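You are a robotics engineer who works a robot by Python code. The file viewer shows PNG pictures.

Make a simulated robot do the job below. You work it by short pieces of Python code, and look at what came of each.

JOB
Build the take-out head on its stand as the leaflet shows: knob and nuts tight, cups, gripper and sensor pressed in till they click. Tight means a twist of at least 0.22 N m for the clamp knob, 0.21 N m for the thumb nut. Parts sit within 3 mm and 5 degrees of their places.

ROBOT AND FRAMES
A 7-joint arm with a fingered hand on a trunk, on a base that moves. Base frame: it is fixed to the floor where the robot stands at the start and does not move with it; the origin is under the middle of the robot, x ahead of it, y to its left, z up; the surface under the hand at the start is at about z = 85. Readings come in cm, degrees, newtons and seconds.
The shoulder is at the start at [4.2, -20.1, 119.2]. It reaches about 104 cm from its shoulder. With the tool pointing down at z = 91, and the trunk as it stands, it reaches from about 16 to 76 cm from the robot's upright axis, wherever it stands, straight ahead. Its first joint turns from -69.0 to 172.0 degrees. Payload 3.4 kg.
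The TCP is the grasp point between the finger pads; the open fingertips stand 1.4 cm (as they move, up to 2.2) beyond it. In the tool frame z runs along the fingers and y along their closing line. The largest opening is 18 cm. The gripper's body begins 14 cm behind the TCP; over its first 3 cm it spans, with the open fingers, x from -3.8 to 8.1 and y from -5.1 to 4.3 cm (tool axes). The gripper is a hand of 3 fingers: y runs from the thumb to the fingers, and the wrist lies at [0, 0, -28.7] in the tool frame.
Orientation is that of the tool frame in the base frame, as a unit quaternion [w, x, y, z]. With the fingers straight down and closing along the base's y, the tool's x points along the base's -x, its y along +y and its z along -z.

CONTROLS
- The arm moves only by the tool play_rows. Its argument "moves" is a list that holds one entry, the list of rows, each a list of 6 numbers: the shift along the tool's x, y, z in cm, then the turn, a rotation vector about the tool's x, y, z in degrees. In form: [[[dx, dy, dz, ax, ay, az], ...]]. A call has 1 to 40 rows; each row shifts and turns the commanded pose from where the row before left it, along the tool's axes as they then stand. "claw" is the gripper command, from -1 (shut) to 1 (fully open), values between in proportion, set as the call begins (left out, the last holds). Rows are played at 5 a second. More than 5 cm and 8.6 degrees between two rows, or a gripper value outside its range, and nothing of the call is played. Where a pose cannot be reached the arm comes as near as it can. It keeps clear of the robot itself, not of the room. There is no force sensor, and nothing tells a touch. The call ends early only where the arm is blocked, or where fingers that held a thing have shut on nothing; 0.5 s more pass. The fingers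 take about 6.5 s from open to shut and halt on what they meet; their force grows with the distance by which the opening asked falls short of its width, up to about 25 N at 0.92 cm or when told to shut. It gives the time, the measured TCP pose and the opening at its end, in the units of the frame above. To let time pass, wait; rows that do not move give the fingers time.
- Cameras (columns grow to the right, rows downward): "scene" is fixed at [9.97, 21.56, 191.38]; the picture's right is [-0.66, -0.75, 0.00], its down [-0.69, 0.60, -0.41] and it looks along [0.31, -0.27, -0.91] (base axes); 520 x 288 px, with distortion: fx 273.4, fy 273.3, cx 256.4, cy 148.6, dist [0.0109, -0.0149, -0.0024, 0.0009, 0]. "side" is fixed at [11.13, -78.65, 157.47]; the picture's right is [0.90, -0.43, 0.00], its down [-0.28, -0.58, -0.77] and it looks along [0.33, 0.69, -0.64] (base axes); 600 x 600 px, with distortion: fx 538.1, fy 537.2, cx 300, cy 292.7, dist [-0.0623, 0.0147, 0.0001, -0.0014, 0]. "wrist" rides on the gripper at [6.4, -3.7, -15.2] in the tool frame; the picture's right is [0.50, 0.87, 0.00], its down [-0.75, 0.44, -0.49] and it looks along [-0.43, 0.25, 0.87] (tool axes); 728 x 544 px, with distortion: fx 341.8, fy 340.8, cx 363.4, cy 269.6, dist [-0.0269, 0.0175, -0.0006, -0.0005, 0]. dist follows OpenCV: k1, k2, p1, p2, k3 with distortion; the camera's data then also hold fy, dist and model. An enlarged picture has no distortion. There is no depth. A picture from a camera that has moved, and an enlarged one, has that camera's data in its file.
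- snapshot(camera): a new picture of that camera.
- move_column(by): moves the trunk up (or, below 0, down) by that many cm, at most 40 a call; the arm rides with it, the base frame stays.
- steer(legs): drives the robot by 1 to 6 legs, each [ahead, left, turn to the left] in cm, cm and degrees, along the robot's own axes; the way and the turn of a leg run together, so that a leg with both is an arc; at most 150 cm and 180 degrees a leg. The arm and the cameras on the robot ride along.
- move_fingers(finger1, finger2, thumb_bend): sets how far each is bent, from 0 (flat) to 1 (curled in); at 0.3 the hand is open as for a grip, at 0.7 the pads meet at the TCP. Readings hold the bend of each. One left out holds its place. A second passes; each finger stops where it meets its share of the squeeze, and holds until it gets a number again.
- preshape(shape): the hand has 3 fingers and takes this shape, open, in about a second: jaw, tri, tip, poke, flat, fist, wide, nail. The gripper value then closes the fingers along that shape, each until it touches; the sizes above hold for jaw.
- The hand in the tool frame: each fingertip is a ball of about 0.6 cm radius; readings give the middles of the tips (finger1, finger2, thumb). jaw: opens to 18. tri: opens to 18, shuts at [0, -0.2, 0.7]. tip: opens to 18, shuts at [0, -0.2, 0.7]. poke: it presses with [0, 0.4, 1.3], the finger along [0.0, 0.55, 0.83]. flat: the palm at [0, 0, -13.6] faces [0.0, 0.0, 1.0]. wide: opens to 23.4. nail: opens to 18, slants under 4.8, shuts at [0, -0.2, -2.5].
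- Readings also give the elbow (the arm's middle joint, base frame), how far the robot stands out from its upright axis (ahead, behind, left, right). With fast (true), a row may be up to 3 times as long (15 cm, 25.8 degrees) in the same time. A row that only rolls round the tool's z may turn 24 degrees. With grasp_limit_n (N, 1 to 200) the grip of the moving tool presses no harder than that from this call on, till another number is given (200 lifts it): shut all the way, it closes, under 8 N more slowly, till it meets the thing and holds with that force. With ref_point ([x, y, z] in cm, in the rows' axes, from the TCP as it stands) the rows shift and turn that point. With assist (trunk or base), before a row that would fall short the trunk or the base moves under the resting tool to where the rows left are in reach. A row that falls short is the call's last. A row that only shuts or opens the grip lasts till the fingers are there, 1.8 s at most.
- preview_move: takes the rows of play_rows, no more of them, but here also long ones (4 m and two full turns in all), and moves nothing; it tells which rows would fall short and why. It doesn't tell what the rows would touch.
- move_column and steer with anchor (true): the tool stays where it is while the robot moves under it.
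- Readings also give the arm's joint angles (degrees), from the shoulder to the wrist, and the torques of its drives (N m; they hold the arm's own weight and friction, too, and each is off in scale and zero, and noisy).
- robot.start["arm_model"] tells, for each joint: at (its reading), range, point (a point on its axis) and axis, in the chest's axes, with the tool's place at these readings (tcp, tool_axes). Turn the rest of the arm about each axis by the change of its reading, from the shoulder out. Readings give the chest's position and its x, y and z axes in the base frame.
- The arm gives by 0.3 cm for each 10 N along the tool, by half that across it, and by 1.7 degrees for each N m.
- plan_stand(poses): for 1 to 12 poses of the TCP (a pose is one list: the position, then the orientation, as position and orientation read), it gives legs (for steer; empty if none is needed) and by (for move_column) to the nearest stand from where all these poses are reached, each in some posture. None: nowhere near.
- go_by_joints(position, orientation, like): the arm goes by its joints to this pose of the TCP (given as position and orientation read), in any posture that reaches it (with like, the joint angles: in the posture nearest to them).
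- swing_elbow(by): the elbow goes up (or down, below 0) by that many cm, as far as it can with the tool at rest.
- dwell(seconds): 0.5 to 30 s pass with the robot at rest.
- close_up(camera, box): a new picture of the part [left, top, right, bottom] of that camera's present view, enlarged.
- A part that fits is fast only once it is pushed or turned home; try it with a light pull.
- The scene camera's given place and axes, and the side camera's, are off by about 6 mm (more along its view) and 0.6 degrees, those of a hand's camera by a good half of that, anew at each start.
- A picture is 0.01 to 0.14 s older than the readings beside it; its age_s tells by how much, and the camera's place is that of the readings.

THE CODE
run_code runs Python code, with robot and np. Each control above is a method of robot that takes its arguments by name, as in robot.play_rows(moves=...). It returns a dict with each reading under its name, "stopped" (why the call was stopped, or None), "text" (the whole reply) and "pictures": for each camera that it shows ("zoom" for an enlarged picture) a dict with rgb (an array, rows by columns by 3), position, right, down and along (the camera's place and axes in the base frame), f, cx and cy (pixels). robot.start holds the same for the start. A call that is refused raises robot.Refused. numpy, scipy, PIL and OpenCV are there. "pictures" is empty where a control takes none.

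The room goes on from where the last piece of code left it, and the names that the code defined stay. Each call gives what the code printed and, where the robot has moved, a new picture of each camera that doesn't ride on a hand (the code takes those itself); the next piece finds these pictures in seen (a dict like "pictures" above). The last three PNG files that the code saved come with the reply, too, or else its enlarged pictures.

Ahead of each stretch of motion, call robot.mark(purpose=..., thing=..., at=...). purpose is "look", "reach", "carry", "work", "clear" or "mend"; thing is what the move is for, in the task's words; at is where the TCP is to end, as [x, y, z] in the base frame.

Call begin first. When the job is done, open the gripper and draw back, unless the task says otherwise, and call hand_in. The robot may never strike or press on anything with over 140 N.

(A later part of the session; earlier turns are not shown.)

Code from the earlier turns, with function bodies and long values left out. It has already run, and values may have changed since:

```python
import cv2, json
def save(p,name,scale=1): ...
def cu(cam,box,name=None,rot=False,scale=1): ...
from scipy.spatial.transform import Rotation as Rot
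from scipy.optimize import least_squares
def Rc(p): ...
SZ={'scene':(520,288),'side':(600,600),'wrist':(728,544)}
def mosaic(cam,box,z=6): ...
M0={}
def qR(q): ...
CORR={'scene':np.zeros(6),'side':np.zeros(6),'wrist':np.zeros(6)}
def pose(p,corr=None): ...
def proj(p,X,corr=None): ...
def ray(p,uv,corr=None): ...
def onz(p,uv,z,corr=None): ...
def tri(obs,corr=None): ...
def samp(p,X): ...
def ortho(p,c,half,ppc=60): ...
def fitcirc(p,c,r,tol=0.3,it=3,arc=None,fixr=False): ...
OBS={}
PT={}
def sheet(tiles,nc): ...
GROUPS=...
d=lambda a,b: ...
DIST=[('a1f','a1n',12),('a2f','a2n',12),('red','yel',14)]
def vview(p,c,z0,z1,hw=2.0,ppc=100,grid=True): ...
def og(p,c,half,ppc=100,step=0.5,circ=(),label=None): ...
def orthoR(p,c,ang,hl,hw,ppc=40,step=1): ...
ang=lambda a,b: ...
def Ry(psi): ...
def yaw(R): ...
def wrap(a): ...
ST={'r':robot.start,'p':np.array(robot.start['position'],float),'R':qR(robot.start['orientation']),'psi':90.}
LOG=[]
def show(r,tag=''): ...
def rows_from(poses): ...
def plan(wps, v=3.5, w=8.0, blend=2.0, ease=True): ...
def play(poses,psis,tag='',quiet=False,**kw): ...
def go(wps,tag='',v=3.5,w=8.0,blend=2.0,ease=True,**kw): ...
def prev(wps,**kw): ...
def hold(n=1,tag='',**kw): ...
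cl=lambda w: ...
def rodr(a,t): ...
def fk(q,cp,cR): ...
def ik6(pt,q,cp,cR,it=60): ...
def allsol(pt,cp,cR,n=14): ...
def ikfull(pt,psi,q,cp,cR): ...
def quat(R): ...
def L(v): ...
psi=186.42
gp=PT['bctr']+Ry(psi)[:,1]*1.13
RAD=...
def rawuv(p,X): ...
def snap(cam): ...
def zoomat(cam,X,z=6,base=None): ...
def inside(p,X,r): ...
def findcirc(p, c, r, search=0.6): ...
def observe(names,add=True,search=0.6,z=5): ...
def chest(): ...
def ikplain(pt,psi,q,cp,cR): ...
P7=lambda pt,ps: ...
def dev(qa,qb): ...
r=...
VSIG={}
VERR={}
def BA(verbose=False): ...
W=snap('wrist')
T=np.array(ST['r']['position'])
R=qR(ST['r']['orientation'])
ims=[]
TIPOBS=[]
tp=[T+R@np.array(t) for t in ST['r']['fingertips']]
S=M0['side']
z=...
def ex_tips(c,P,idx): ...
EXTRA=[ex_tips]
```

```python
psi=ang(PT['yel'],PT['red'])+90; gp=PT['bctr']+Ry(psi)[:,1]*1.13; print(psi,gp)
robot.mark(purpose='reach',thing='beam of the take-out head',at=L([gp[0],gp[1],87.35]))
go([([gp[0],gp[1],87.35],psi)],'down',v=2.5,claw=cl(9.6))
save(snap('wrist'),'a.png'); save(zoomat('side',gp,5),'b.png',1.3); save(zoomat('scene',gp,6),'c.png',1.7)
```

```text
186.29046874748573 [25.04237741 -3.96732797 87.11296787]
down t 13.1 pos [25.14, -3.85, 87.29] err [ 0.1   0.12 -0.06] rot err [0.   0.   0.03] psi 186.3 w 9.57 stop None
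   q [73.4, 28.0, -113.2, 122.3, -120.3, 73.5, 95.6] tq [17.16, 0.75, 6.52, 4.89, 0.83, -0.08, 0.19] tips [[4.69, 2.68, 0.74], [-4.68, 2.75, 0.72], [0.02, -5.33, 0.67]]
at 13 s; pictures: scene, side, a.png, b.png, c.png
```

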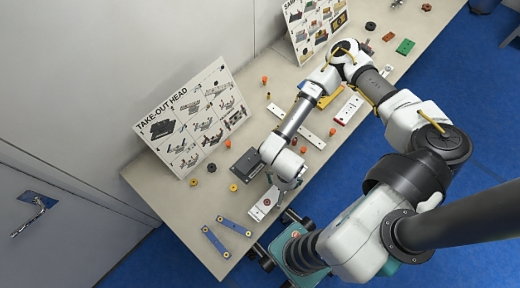

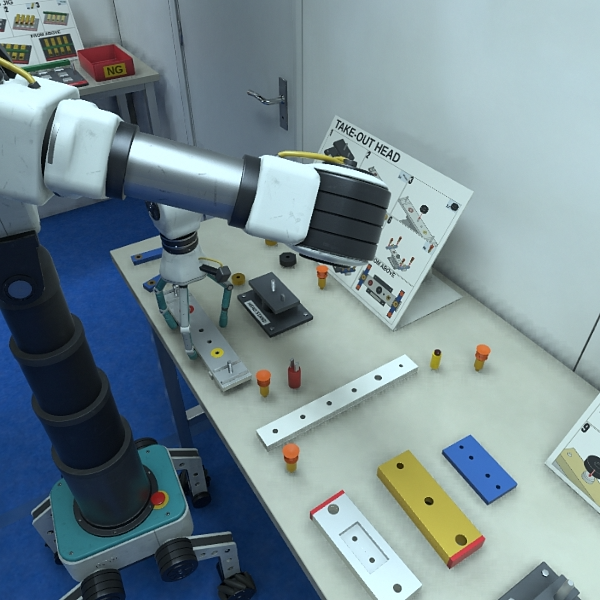

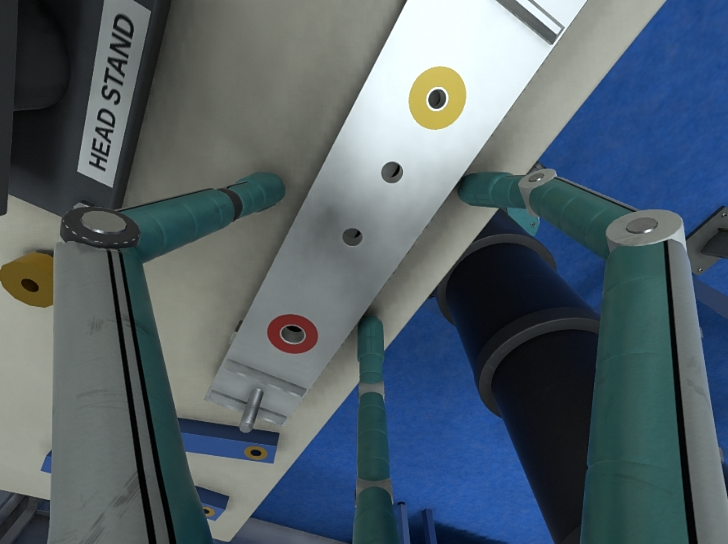

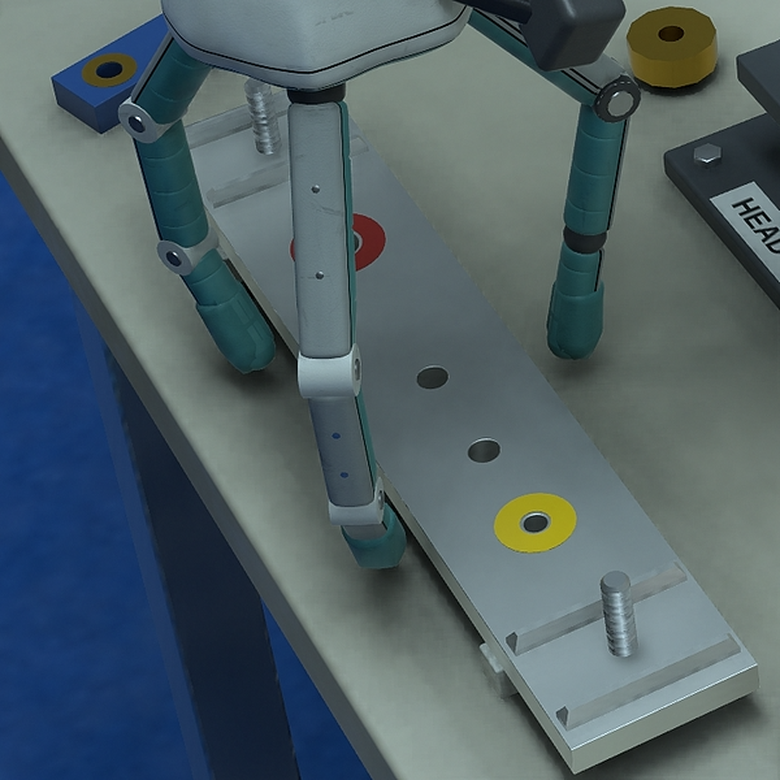

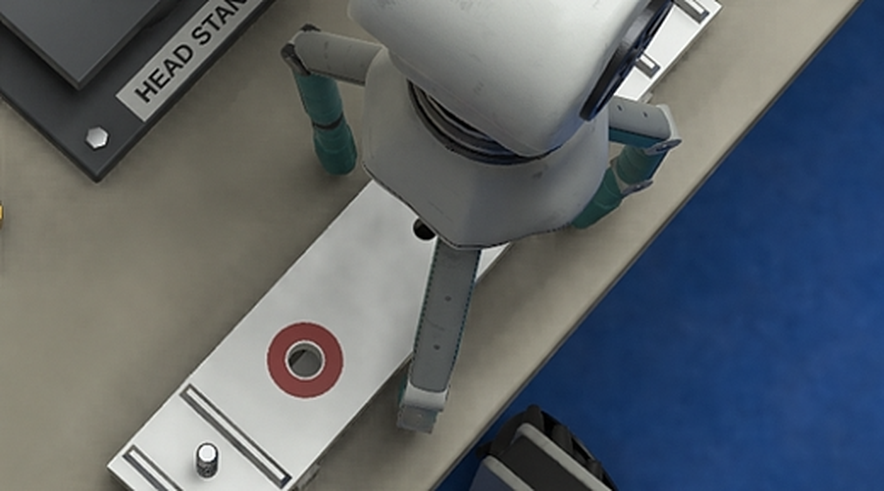

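```python
g=observe(list(RAD),z=3.5)
r=hold(2,'close',claw=-1,grasp_limit_n=20); print(r['text'])
g=observe(['yel','red','bpin','bctr'],add=False,z=3.5)
save(snap('wrist'),'a.png'); save(zoomat('side',gp,5),'b.png',1.3)
```

```text
seen {'yel': [0.04, -0.03], 'red': [0.03, -0.07], 'bpin': [0.04, -0.04], 'nutA': [-0.02, -0.05], 'a1n': [0.01, -0.1], 'a2n': [-0.0, -0.13]}
close t 15.6 pos [25.14, -3.89, 87.28] err [ 0.1   0.08 -0.07] rot err [ 0.01 -0.16  0.03] psi 186.3 w 6.11 stop None
   q [73.4, 28.0, -113.2, 122.4, -120.4, 73.5, 95.7] tq [18.82, 0.7, 7.19, 5.06, 0.7, 0.01, 0.14] tips [[1.66, 1.81, 0.51], [-1.92, 1.85, 0.45], [0.02, -4.45, 0.64]]
time: 15.6
position: [25.14, -3.89, 87.28]
orientation: [-0.001, 0.745, -0.667, 0.001]
width: 6.11
shape: jaw
bend: [0.63, 0.62, 0.53]
fingertips: [[1.66, 1.81, 0.51], [-1.92, 1.85, 0.45], [0.02, -4.45, 0.64]]
joint angles: [73.4, 28.0, -113.2, 122.4, -120.4, 73.5, 95.7]
joint torques: [18.82, 0.7, 7.19, 5.06, 0.7, 0.01, 0.14]
elbow: [35.53, -35.46, 128.1]
joints allow a turn about the tool's z of: [120.0, -290.0]
trunk travel left (down, up): [-49.9, 4.3]
robot x, y, heading: [-0.19, -0.11, 0.1]
stands out: [43.5, 25.5, 23.7, 43.6]
chest position: [0.35, -0.55, 139.29]
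chest axes: [[1.0, 0.0, -0.0036], [0.0, 1.0, 0.0032], [0.0036, -0.0032, 1.0]]
seen {'yel': [0.23, 0.04], 'red': [0.32, 0.02], 'bpin': [0.26, 0.03]}
at 16 s; pictures: scene, side, a.png, b.png
```

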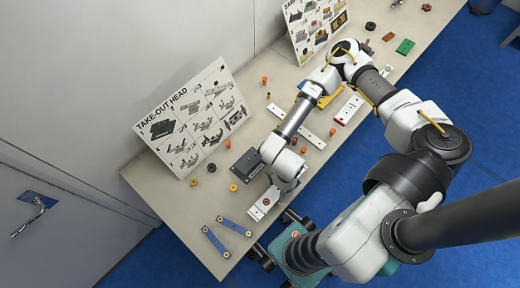

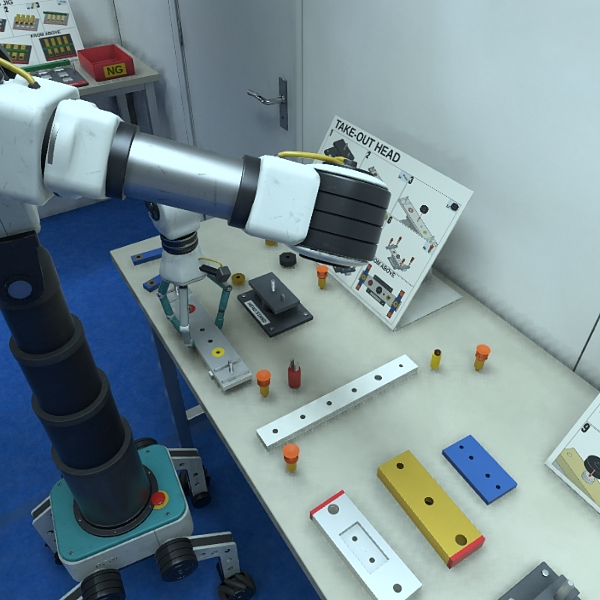

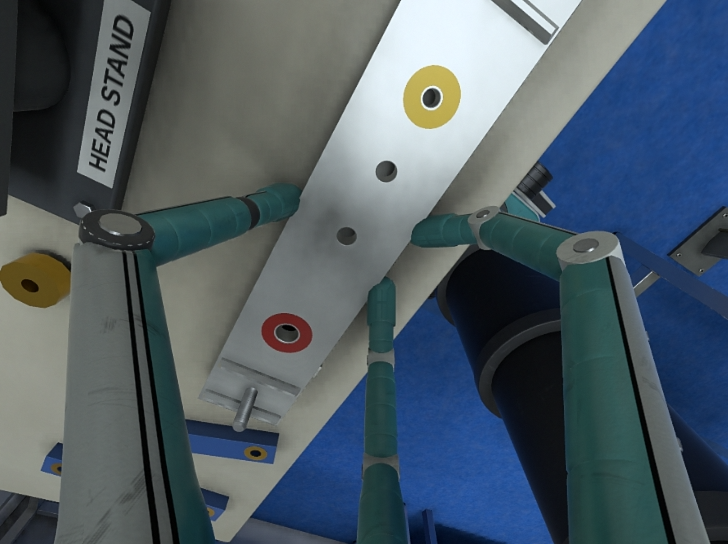

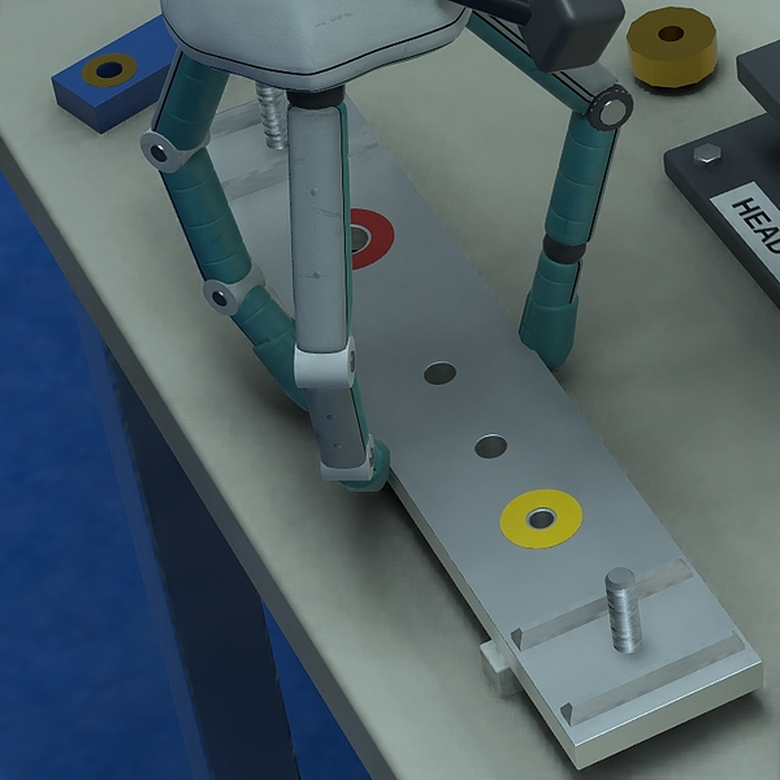

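```python
BEAM={'yel':([-7,0,0.03],1.15),'red':([7,0,0.03],1.45),'bpin':([-3.6,0,0],.475),'bctr':([0,0,0],.475)}
def track(model,c0,a0,cams=('wrist','side','scene'),search=0.6,z=None,level=False,emax=0.009):
    Rb=Rot.from_euler('z',a0,degrees=True).as_matrix(); obs=[]
    for cam in cams:
        base=snap(cam) if cam=='wrist' else M0[cam]; zs=[]
        for n,(l,rad) in model.items():
            X=np.array(c0)+Rb@l; uv=rawuv(base,X)
            if not(5<uv[0]<SZ[cam][0]-5 and 5<uv[1]<SZ[cam][1]-5): continue
            p=next((q for q in zs if inside(q,X,rad+.2)),None)
            if p is None: p=zoomat(cam,X,(z or 3.5) if cam=='wrist' else 6,base); zs.append(p)
            c,rr,e=findcirc(p,X,rad,search)
            if e<emax and abs(rr/rad-1)<0.06: obs.append((n,p,proj(p,c)))
    def res(x):
        Rm=Rot.from_rotvec(x[3:]).as_matrix()@Rb
        return np.concatenate([(proj(p,x[:3]+Rm@model[n][0])-uv)/p['f']*np.linalg.norm(x[:3]-p['position'])/(0.02 if p['cam']=='wrist' else 0.01) for n,p,uv in obs]+[x[3:5]/(1e-4 if level else 0.1),x[5:]/0.5,(x[:3]-c0)/2])
    s=least_squares(res,np.r_[c0,0,0,0],loss='soft_l1'); Rm=Rot.from_rotvec(s.x[3:]).as_matrix()@Rb
    print('centre',s.x[:3].round(2),'angle %.2f slope %.2f'%(ang([0,0],Rm[:2,0]),np.degrees(np.arcsin(Rm[2,0]))))
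    print('  ',[(n,p['cam'],(onz(p,uv,(s.x[:3]+Rm@model[n][0])[2])-(s.x[:3]+Rm@model[n][0]))[:2].round(2).tolist()) for n,p,uv in obs])
    return s.x[:3],Rm,obs
robot.mark(purpose='carry',thing='beam onto the stand',at=[40.7,-2.2,91.3])
go([([gp[0],gp[1],91],psi)],'lift',v=1.5)
c,Rm,ob=track(BEAM,PT['bctr']+[0.25,0,3.65],96)
save(snap('wrist'),'a.png'); save(zoomat('side',c,4),'b.png',1.3)
```

```text
lift t 17.1 pos [24.94, -4.05, 91.0] err [-0.1  -0.08  0.  ] rot err [ 0.    0.   -0.05] psi 186.3 w 6.12 stop None
   q [76.9, 28.7, -111.3, 126.1, -116.3, 75.8, 96.7] tq [19.29, 0.87, 8.05, 5.41, 1.24, -0.06, 0.08] tips [[1.83, 1.67, 0.54], [-1.97, 1.61, 0.52], [-0.03, -4.59, 0.7]]
centre [26.47 -3.83 90.75] angle 95.62 slope -0.11
   [('yel', 'wrist', [-0.02, -0.07]), ('red', 'wrist', [0.0, -0.02]), ('bpin', 'wrist', [-0.02, -0.06]), ('bctr', 'wrist', [-0.03, -0.04]), ('yel', 'side', [0.0, 0.01]), ('red', 'side', [-0.01, 0.01]), ('bpin', 'side', [-0.01, -0.02]), ('bctr', 'side', [0.03, 0.03]), ('yel', 'scene', [-0.26, 0.26]), ('red', 'scene', [0.01, 0.04]), ('bpin', 'scene', [0.38, -0.49]), ('bctr', 'scene', [0.01, 0.02])]
at 17 s; pictures: scene, side, a.png, b.png
```

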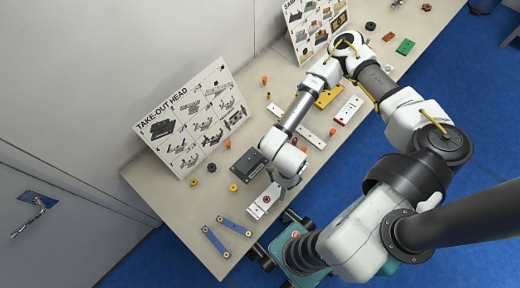

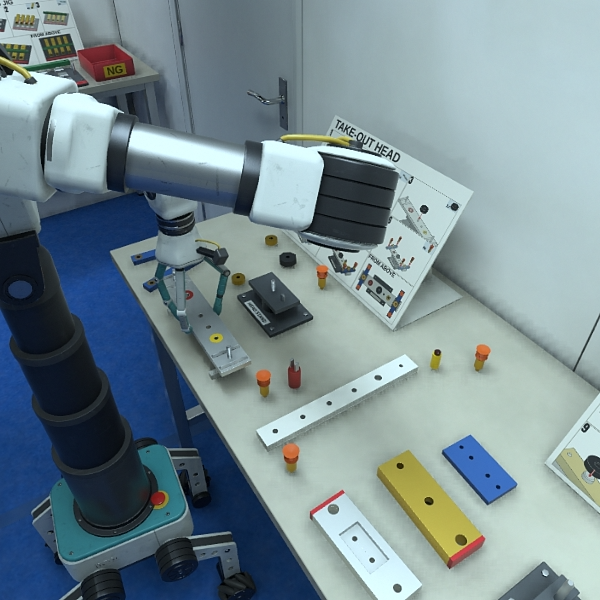

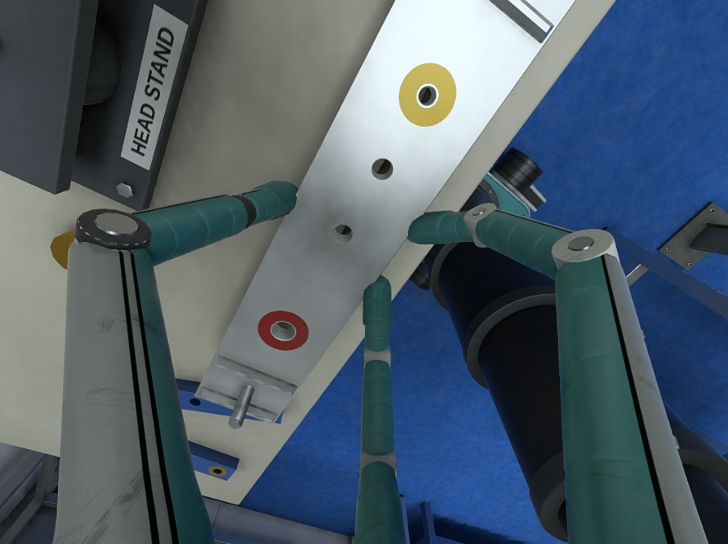

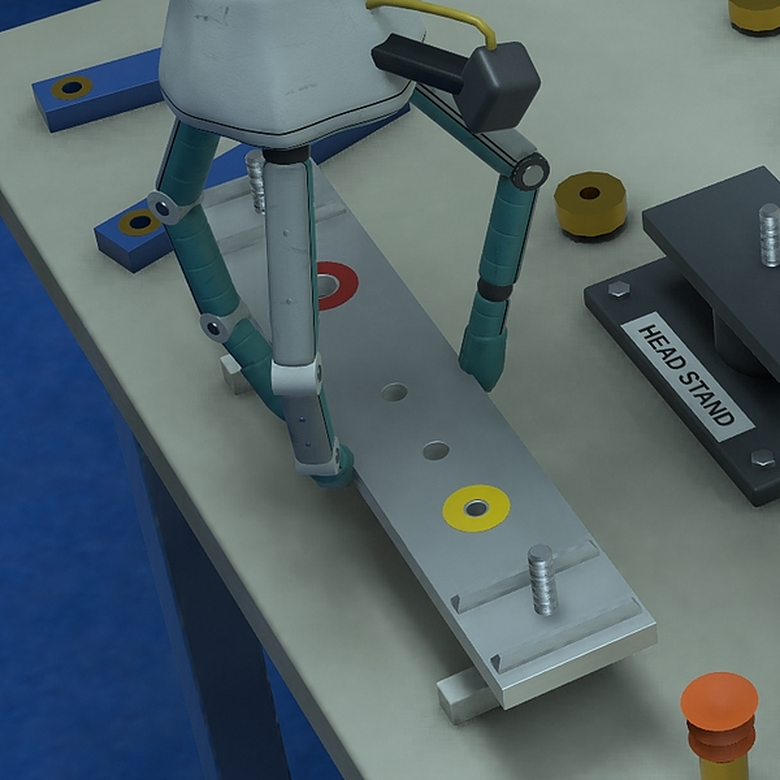

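```python
ub=(PT['red']-PT['yel'])/14
for nm,s in (('sR',-12.5),('sL',12.5)):
    X=PT['bctr']+ub*s+[0,0,2.55]; o=[]
    for k in ['scene','side','wrist']:
        if inside(M0[k],X,.3):
            cc,rr,e=findcirc(M0[k],X,.3,0.2); print(k,cc.round(2),round(rr,3),round(e,3)); o.append((M0[k],proj(M0[k],cc)))
    print(nm,(tri(o)-PT['bctr']-ub*s).round(2))
sa=ang(PT['pin'],PT['stud']); print('stand angle',sa)
save(np.vstack([orthoR(M0[k],[*PT['stud'][:2],90.0],sa,8,4.5,45) for k in M0]),'c.png')
psi2=psi+(sa-95.62)
off=Rot.from_euler('z',psi2-psi,degrees=True).apply(c-np.array(ST['r']['position']))
tg=np.r_[PT['stud'][:2],93.95]-off; print(tg,psi2)
robot.mark(purpose='carry',thing='beam onto the stand',at=L([tg[0],tg[1],91.3]))
go([([gp[0]+1,gp[1],96],psi),([tg[0],tg[1],96],psi2),(tg,psi2)],'carry',v=2.0)
c,Rm,ob=track(BEAM,np.r_[PT['stud'][:2],93.95],sa); print('to stud',(PT['stud']-c).round(2))
save(snap('wrist'),'a.png'); save(zoomat('side',c,4),'b.png',1.3)
```

```text
scene [ 27.57 -16.34  89.66] 0.3 0.002
side [ 27.58 -16.13  89.66] 0.302 0.004
sR [ 0.01 -0.01  2.71]
scene [24.81  8.58 89.67] 0.297 0.003
side [24.83  8.8  89.67] 0.298 0.006
wrist [24.76  8.75 89.67] 0.3 0.003
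sL [0.01 0.02 2.71]
stand angle 96.2833380138966
[40.54197263 -2.33011911 94.20180421] 186.95380676138234
carry t 19.1 pos [33.99, -3.08, 96.04] err [-6.55 -0.75  1.84] rot err [ 0.08  0.09 -0.47] psi 187.0 w 1.84 stop stopped in row 8: the held thing left the tool; the commanded pose is now the measured one
   q [83.5, 30.4, -106.0, 116.5, -104.1, 75.7, 82.3] tq [19.92, -0.37, 7.79, 3.09, 0.82, -0.09, 0.1] tips [[1.02, 0.48, 0.63], [-1.15, 0.64, 0.67], [0.0, -1.68, 0.7]]
time: 19.1
position: [33.99, -3.08, 96.04]
orientation: [0.0, 0.746, -0.666, -0.001]
width: 1.84
shape: jaw
bend: [0.68, 0.67, 0.65]
fingertips: [[1.02, 0.48, 0.63], [-1.15, 0.64, 0.67], [0.0, -1.68, 0.7]]
joint angles: [83.5, 30.4, -106.0, 116.5, -104.1, 75.7, 82.3]
joint torques: [19.92, -0.37, 7.79, 3.09, 0.82, -0.09, 0.1]
elbow: [36.69, -36.9, 134.69]
joints allow a turn about the tool's z of: [90.0, -250.0]
trunk travel left (down, up): [-50.0, 4.3]
robot x, y, heading: [-0.19, -0.11, 0.1]
stands out: [46.4, 25.5, 23.7, 44.7]
chest position: [0.45, -0.51, 139.48]
chest axes: [[1.0, 0.0, -0.004], [0.0, 1.0, 0.0031], [0.004, -0.0031, 1.0]]
stopped in row 8: the held thing left the tool; the commanded pose is now the measured one
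Traceback (most recent call last):
  File "code31", line 15, in <module>
    go([([gp[0]+1,gp[1],96],psi),([tg[0],tg[1],96],psi2),(tg,psi2)],'carry',v=2.0)
    ~~^^^^^^^^^^^^^^^^^^^^^^^^^^^^^^^^^^^^^^^^^^^^^^^^^^^^^^^^^^^^^^^^^^^^^^^^^^^^
  File "code14", line 48, in go
    return play(*plan(wps,v,w,blend,ease),tag=tag,**kw)
  File "code14", line 45, in play
    if r['stopped']: print(r['text']); raise RuntimeError('stopped')
                                       ^^^^^^^^^^^^^^^^^^^^^^^^^^^^^
RuntimeError: stopped
at 19 s; pictures: scene, side, c.png
```

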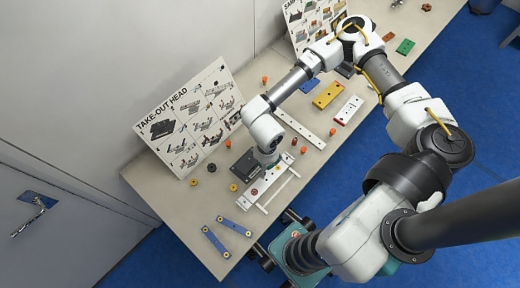

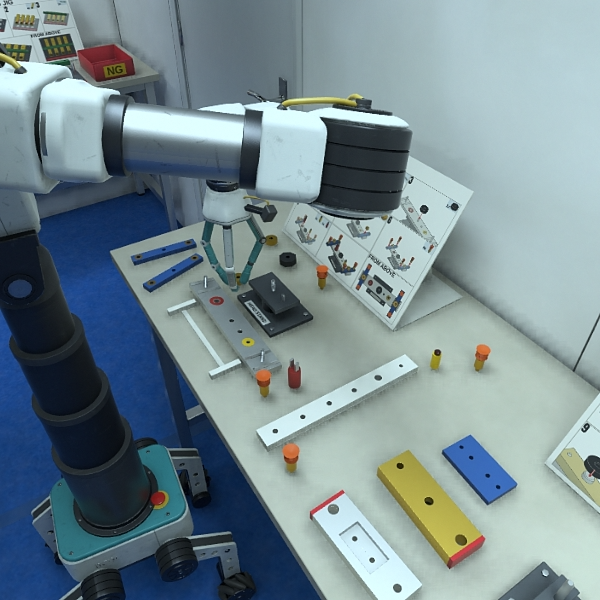

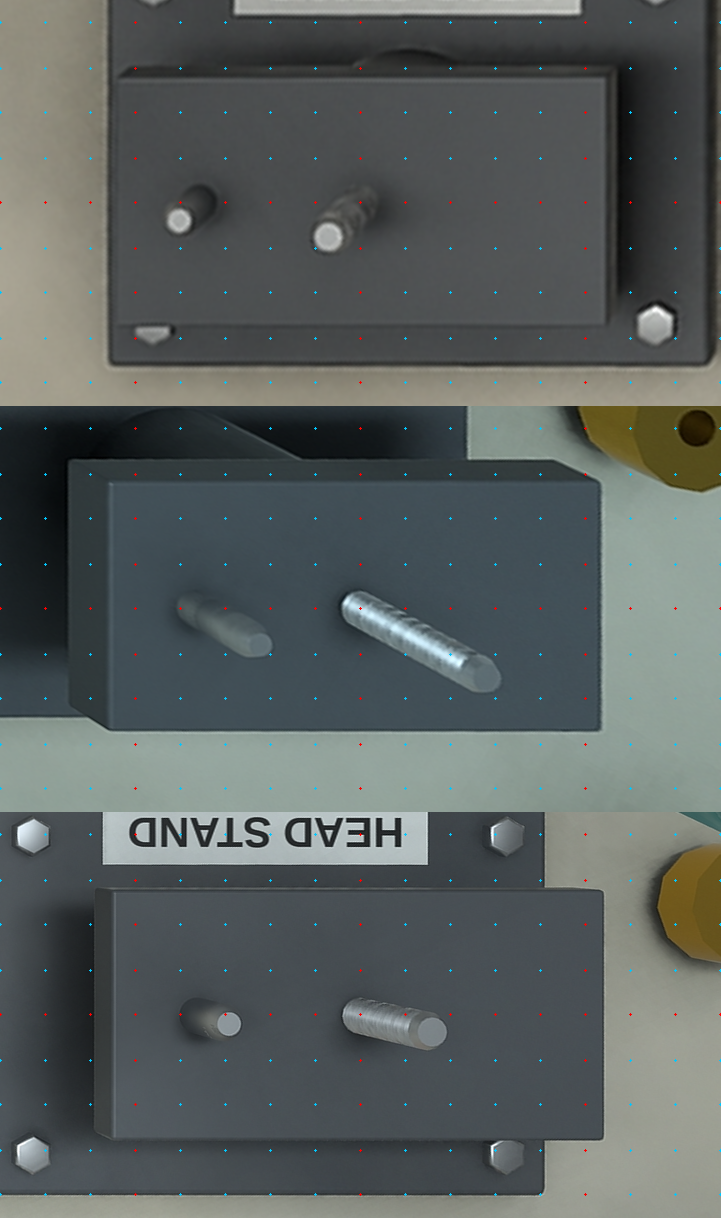

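```python
def sync(r=None):
    r=r or ST['r']; R=qR(r['orientation']); ST.update(r=r,p=np.array(r['position'],float),R=R,psi=ST['psi']+wrap(yaw(R)-ST['psi']))
sync()
BEAM.update({'sR':([-12.5,0,2.71],.3),'sL':([12.5,0,2.71],.3)})
save(snap('wrist'),'a.png')
m=mosaic('side',[150,255,330,420]); save(m,'b.png')
m2=mosaic('scene',[220,130,320,225]); save(m2,'c.png',1.7)
```

```text
at 19 s; pictures: a.png, b.png, c.png
```

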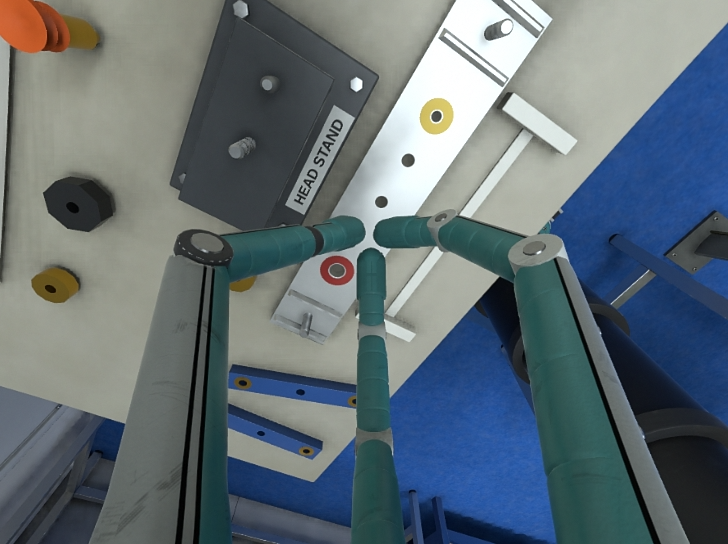

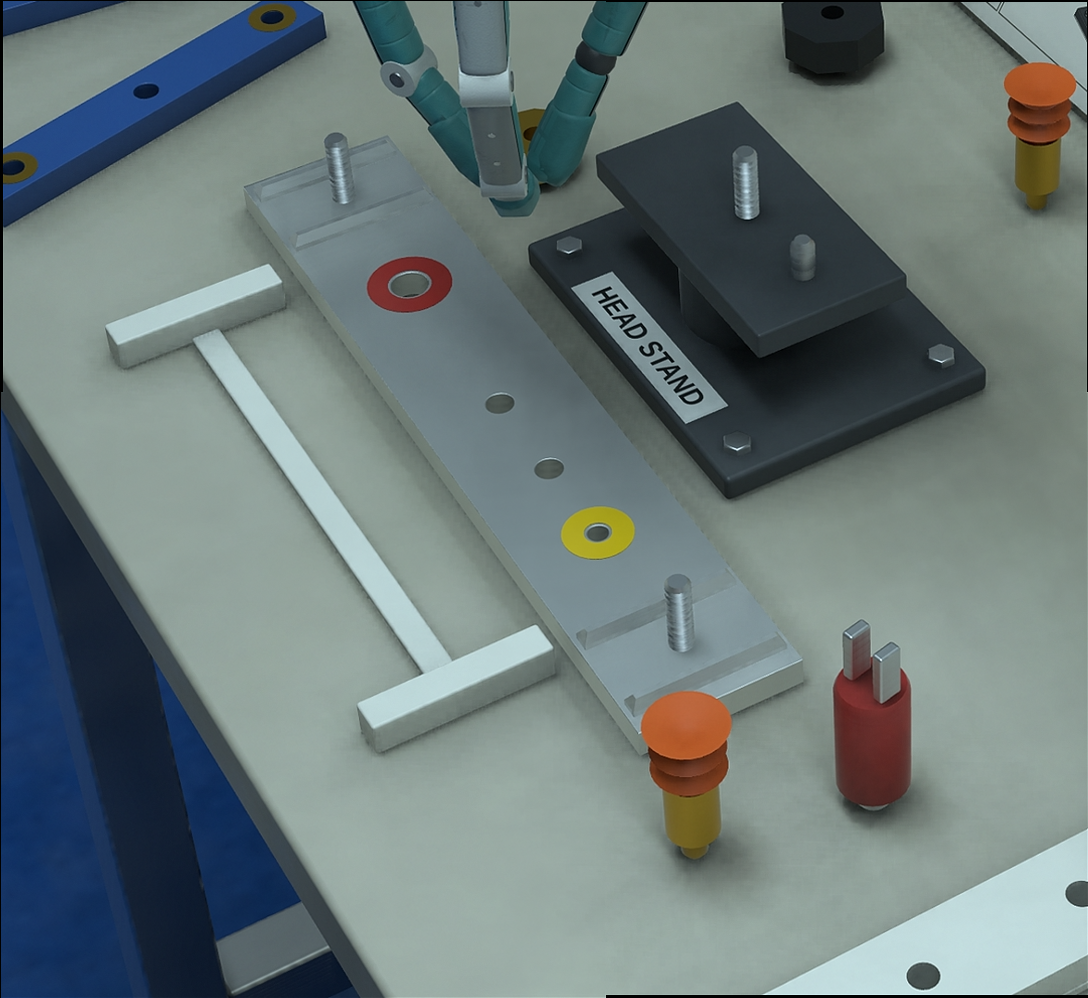

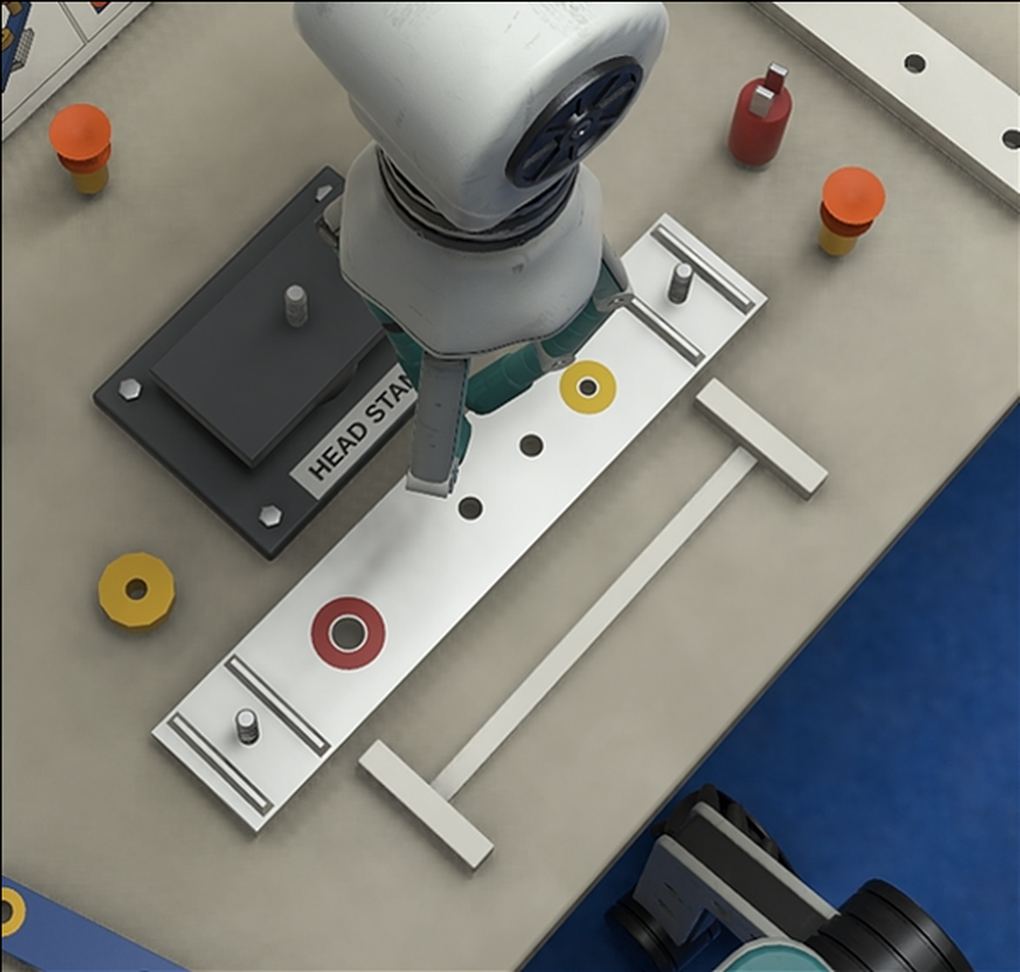

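```python
ob_lift=ob; c_lift=c.copy()
rl=[s for t,s in LOG if t=='lift'][0]['r']; T=np.array(rl['position']); R=qR(rl['orientation'])
def ball(im,p,X,r=0.6,col=(255,0,0)):
    o,_=pose(p); dd=(X-o)/np.linalg.norm(X-o); a=np.cross(dd,[0,0,1]);a/=np.linalg.norm(a);b=np.cross(dd,a); th=np.linspace(0,2*np.pi,60)[:,None]
    cv2.polylines(im,[(proj(p,X+r*(np.cos(th)*a+np.sin(th)*b))*8).round().astype(np.int32)],True,col,1,cv2.LINE_AA,3)
pw=[p for n,p,uv in ob if p['cam']=='wrist' and n=='bctr'][0]; ps_=[p for n,p,uv in ob if p['cam']=='side' and n=='bctr'][0]
ims=[]
for p in (pw,ps_):
    im=p['rgb'].copy()
    for t in rl['fingertips']: ball(im,p,T+R@np.array(t))
    for zz in (0,-1): cv2.polylines(im,[(proj(p,c+np.array([[-15,-2.8,zz],[15,-2.8,zz],[15,2.8,zz],[-15,2.8,zz]])@Rm.T)*8).round().astype(np.int32)],True,(0,255,0) if zz==0 else (255,255,0),1,cv2.LINE_AA,3)
    ims.append(im)
save(ims[0],'a.png',1.6); save(ims[1],'b.png',2)
c0=tri([(m,(499,403)),(m2,(470/1.7,508/1.7))])
c,Rm,ob=track(BEAM,c0,96.5,level=True)
v=np.array([np.sin(np.radians(sa)),-np.cos(np.radians(sa)),0]); print('centre distance',(PT['stud']-c)@v)
save(np.vstack([orthoR(p,[*c[:2],c[2]],ang([0,0],Rm[:2,0]),16,7,40) for p in (m,m2)]),'c.png')
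```

```text
centre [32.67 -3.   85.93] angle 95.49 slope -0.00
   [('yel', 'wrist', [0.04, -0.1]), ('red', 'wrist', [0.05, -0.1]), ('bpin', 'wrist', [0.04, -0.1]), ('bctr', 'wrist', [0.05, -0.1]), ('sR', 'wrist', [0.03, -0.1]), ('sL', 'wrist', [0.05, -0.09]), ('yel', 'side', [0.01, 0.01]), ('red', 'side', [0.0, 0.01]), ('bpin', 'side', [0.0, -0.01]), ('bctr', 'side', [-0.0, -0.0]), ('sR', 'side', [0.01, 0.0]), ('sL', 'side', [0.0, 0.02]), ('yel', 'scene', [-0.0, 0.01]), ('red', 'scene', [-0.0, 0.05]), ('bpin', 'scene', [-0.01, 0.0]), ('bctr', 'scene', [-0.0, 0.0]), ('sR', 'scene', [-0.0, -0.0]), ('sL', 'scene', [-0.01, 0.05])]
centre distance 9.44985730463595
at 19 s; pictures: a.png, b.png, c.png
```

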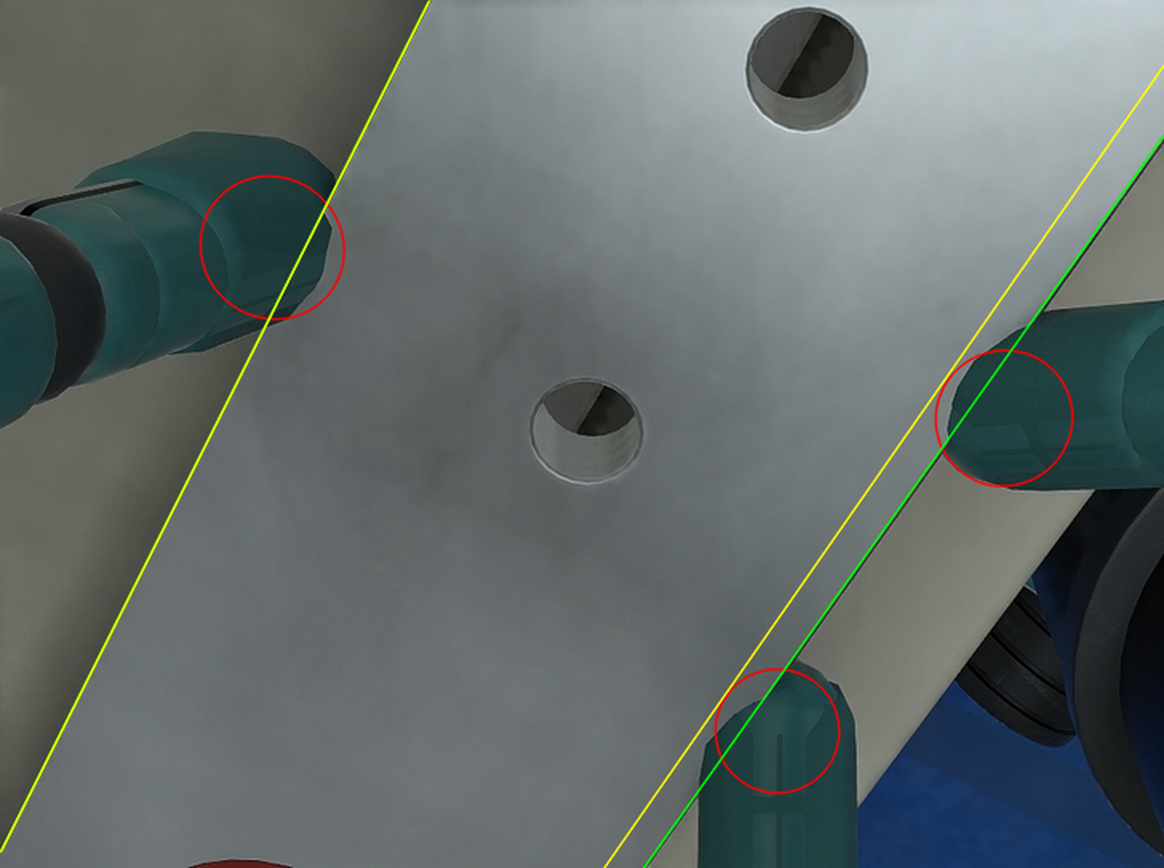

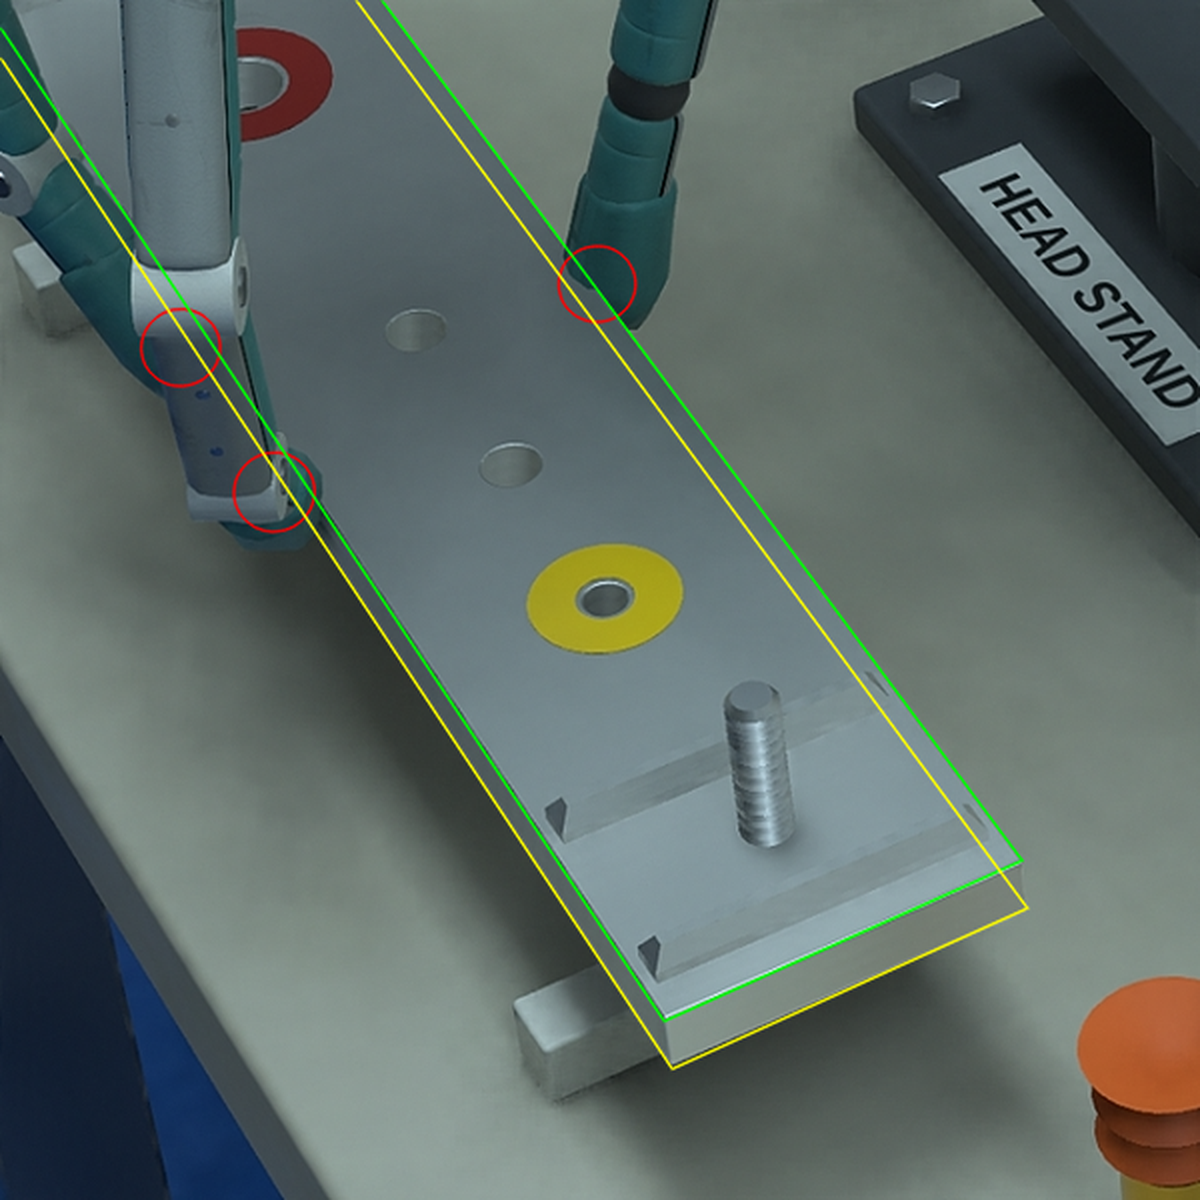

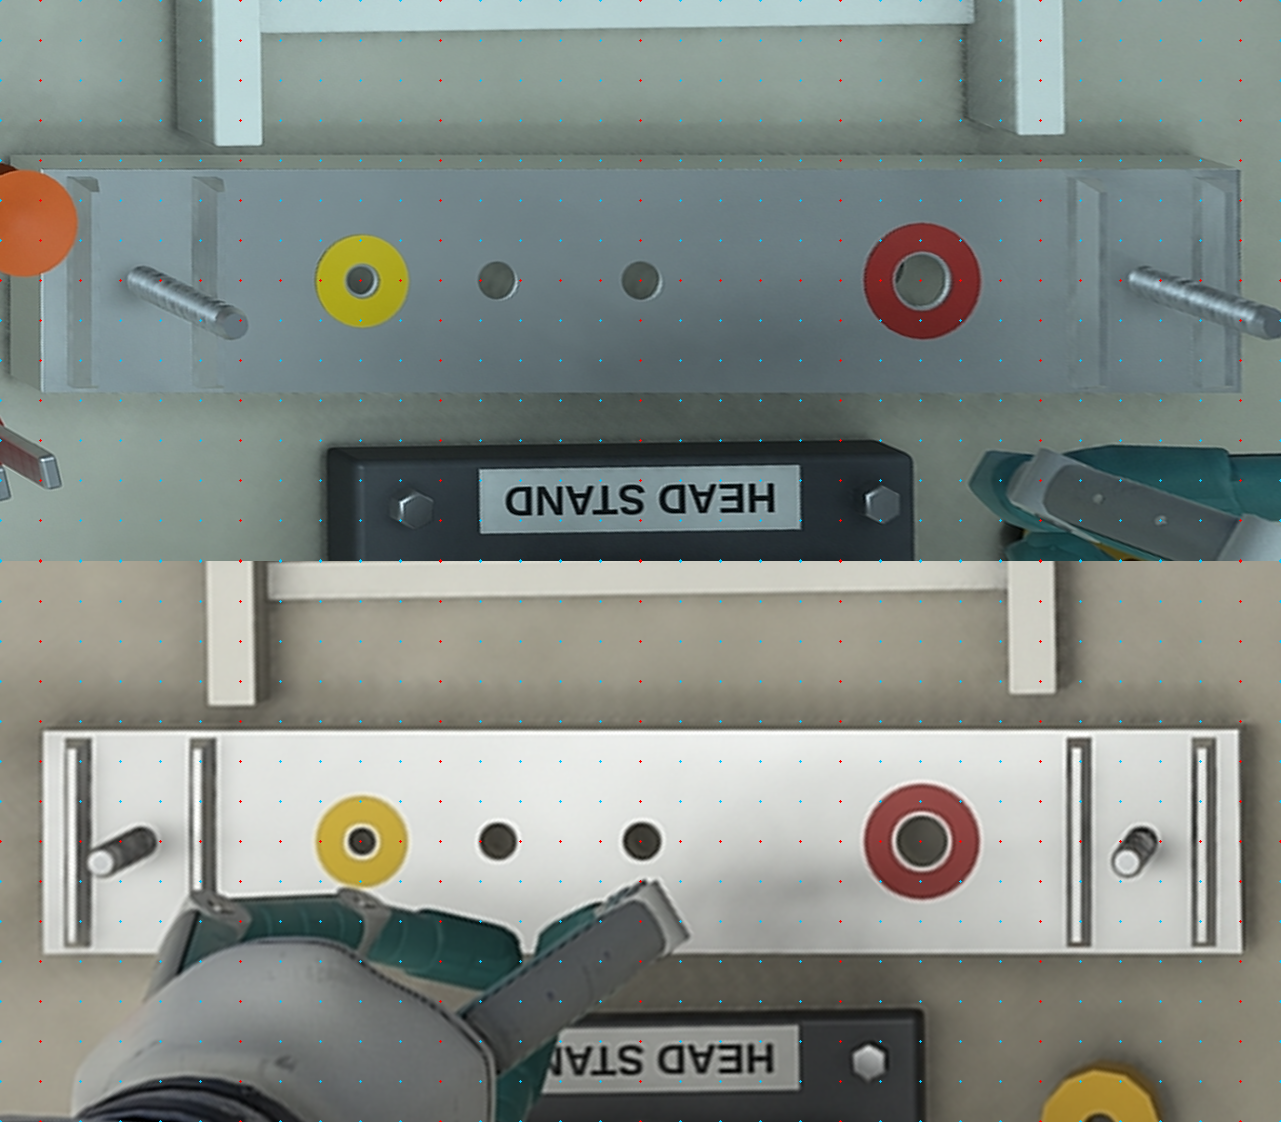

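```python
STATIC=[n for n in RAD if n not in ('yel','red','bpin','bctr')]
def addtrack(model,c,Rm,ob,suf):
    for n in model:
        o=[]
        for nn,p,uv in ob:
            if nn==n:
                q={k:v for k,v in p.items() if k!='rgb'}
                if p['cam']=='wrist': q['view']=ST['r']['time']
                o.append((q,uv))
        if len(o)>=2: OBS[n+suf]=o; PT[n+suf]=c+Rm@model[n][0]; RAD[n+suf]=model[n][1]
addtrack(BEAM,c,Rm,ob,'2'); g=observe(STATIC); BA()
print(PT['bctr2'],PT['stud'],PT['pin'])
W=snap('wrist'); T=np.array(ST['r']['position']);R=qR(ST['r']['orientation'])
p=zoomat('wrist',T+R@[0,0,.7],5,W); im=p['rgb'].copy()
for t in ST['r']['fingertips']: ball(im,p,T+R@np.array(t))
save(im,'a.png',1.5)
p=zoomat('side',T+R@[0,0,-2],6); im=p['rgb'].copy()
for t in ST['r']['fingertips']: ball(im,p,T+R@np.array(t))
save(im,'b.png',1.8)
print(open('now.json').read()[:1500])
```

```text
seen {'nutB': [0.06, -0.12], 'knob': [0.05, -0.11], 'stud': [0.04, -0.12], 'pin': [0.04, -0.13], 'a1f': [0.06, -0.13], 'a1n': [0.05, -0.14], 'a2n': [0.07, -0.13], 'a1c': [0.06, -0.13], 'a2c': [0.07, -0.14]}
scene [-0.3   0.01 -0.6 ] [-0.35 -0.01 -0.08] sd [0.12 0.11 0.07]
side [-0.23 -0.24 -0.38] [0.22 0.11 0.34] sd [0.12 0.06 0.07]
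wrist [-0.42  0.1   0.14] [0.25 0.1  0.09] sd [0.02 0.03 0.05]
 view 0.0 [-0.01 -0.03  0.  ] [-0.02 -0.01  0.03]
 view 3.0 [ 0.04  0.01 -0.05] [ 0.01  0.02 -0.02]
 view 11.2 [ 0.   -0.04  0.03] [-0.   -0.01  0.01]
 view 13.1 [-0.02 -0.    0.03] [ 0.    0.01 -0.08]
 view 19.1 [-0.01  0.08 -0.01] [0.01 0.03 0.04]
resid 0.28 [('a1n', 19.1, 1.5), ('stud', 'side', 1.3), ('yel', 'scene', 0.7), ('sR2', 'scene', 0.7)]
[32.68747009 -3.00653903 85.91775852] [42.09041016 -2.11134012 92.54002802] [42.4829987  -5.69516944 91.34452871]
{"scene": "pics/184_scene", "side": "pics/184_side"}
at 19 s; pictures: a.png, b.png
```

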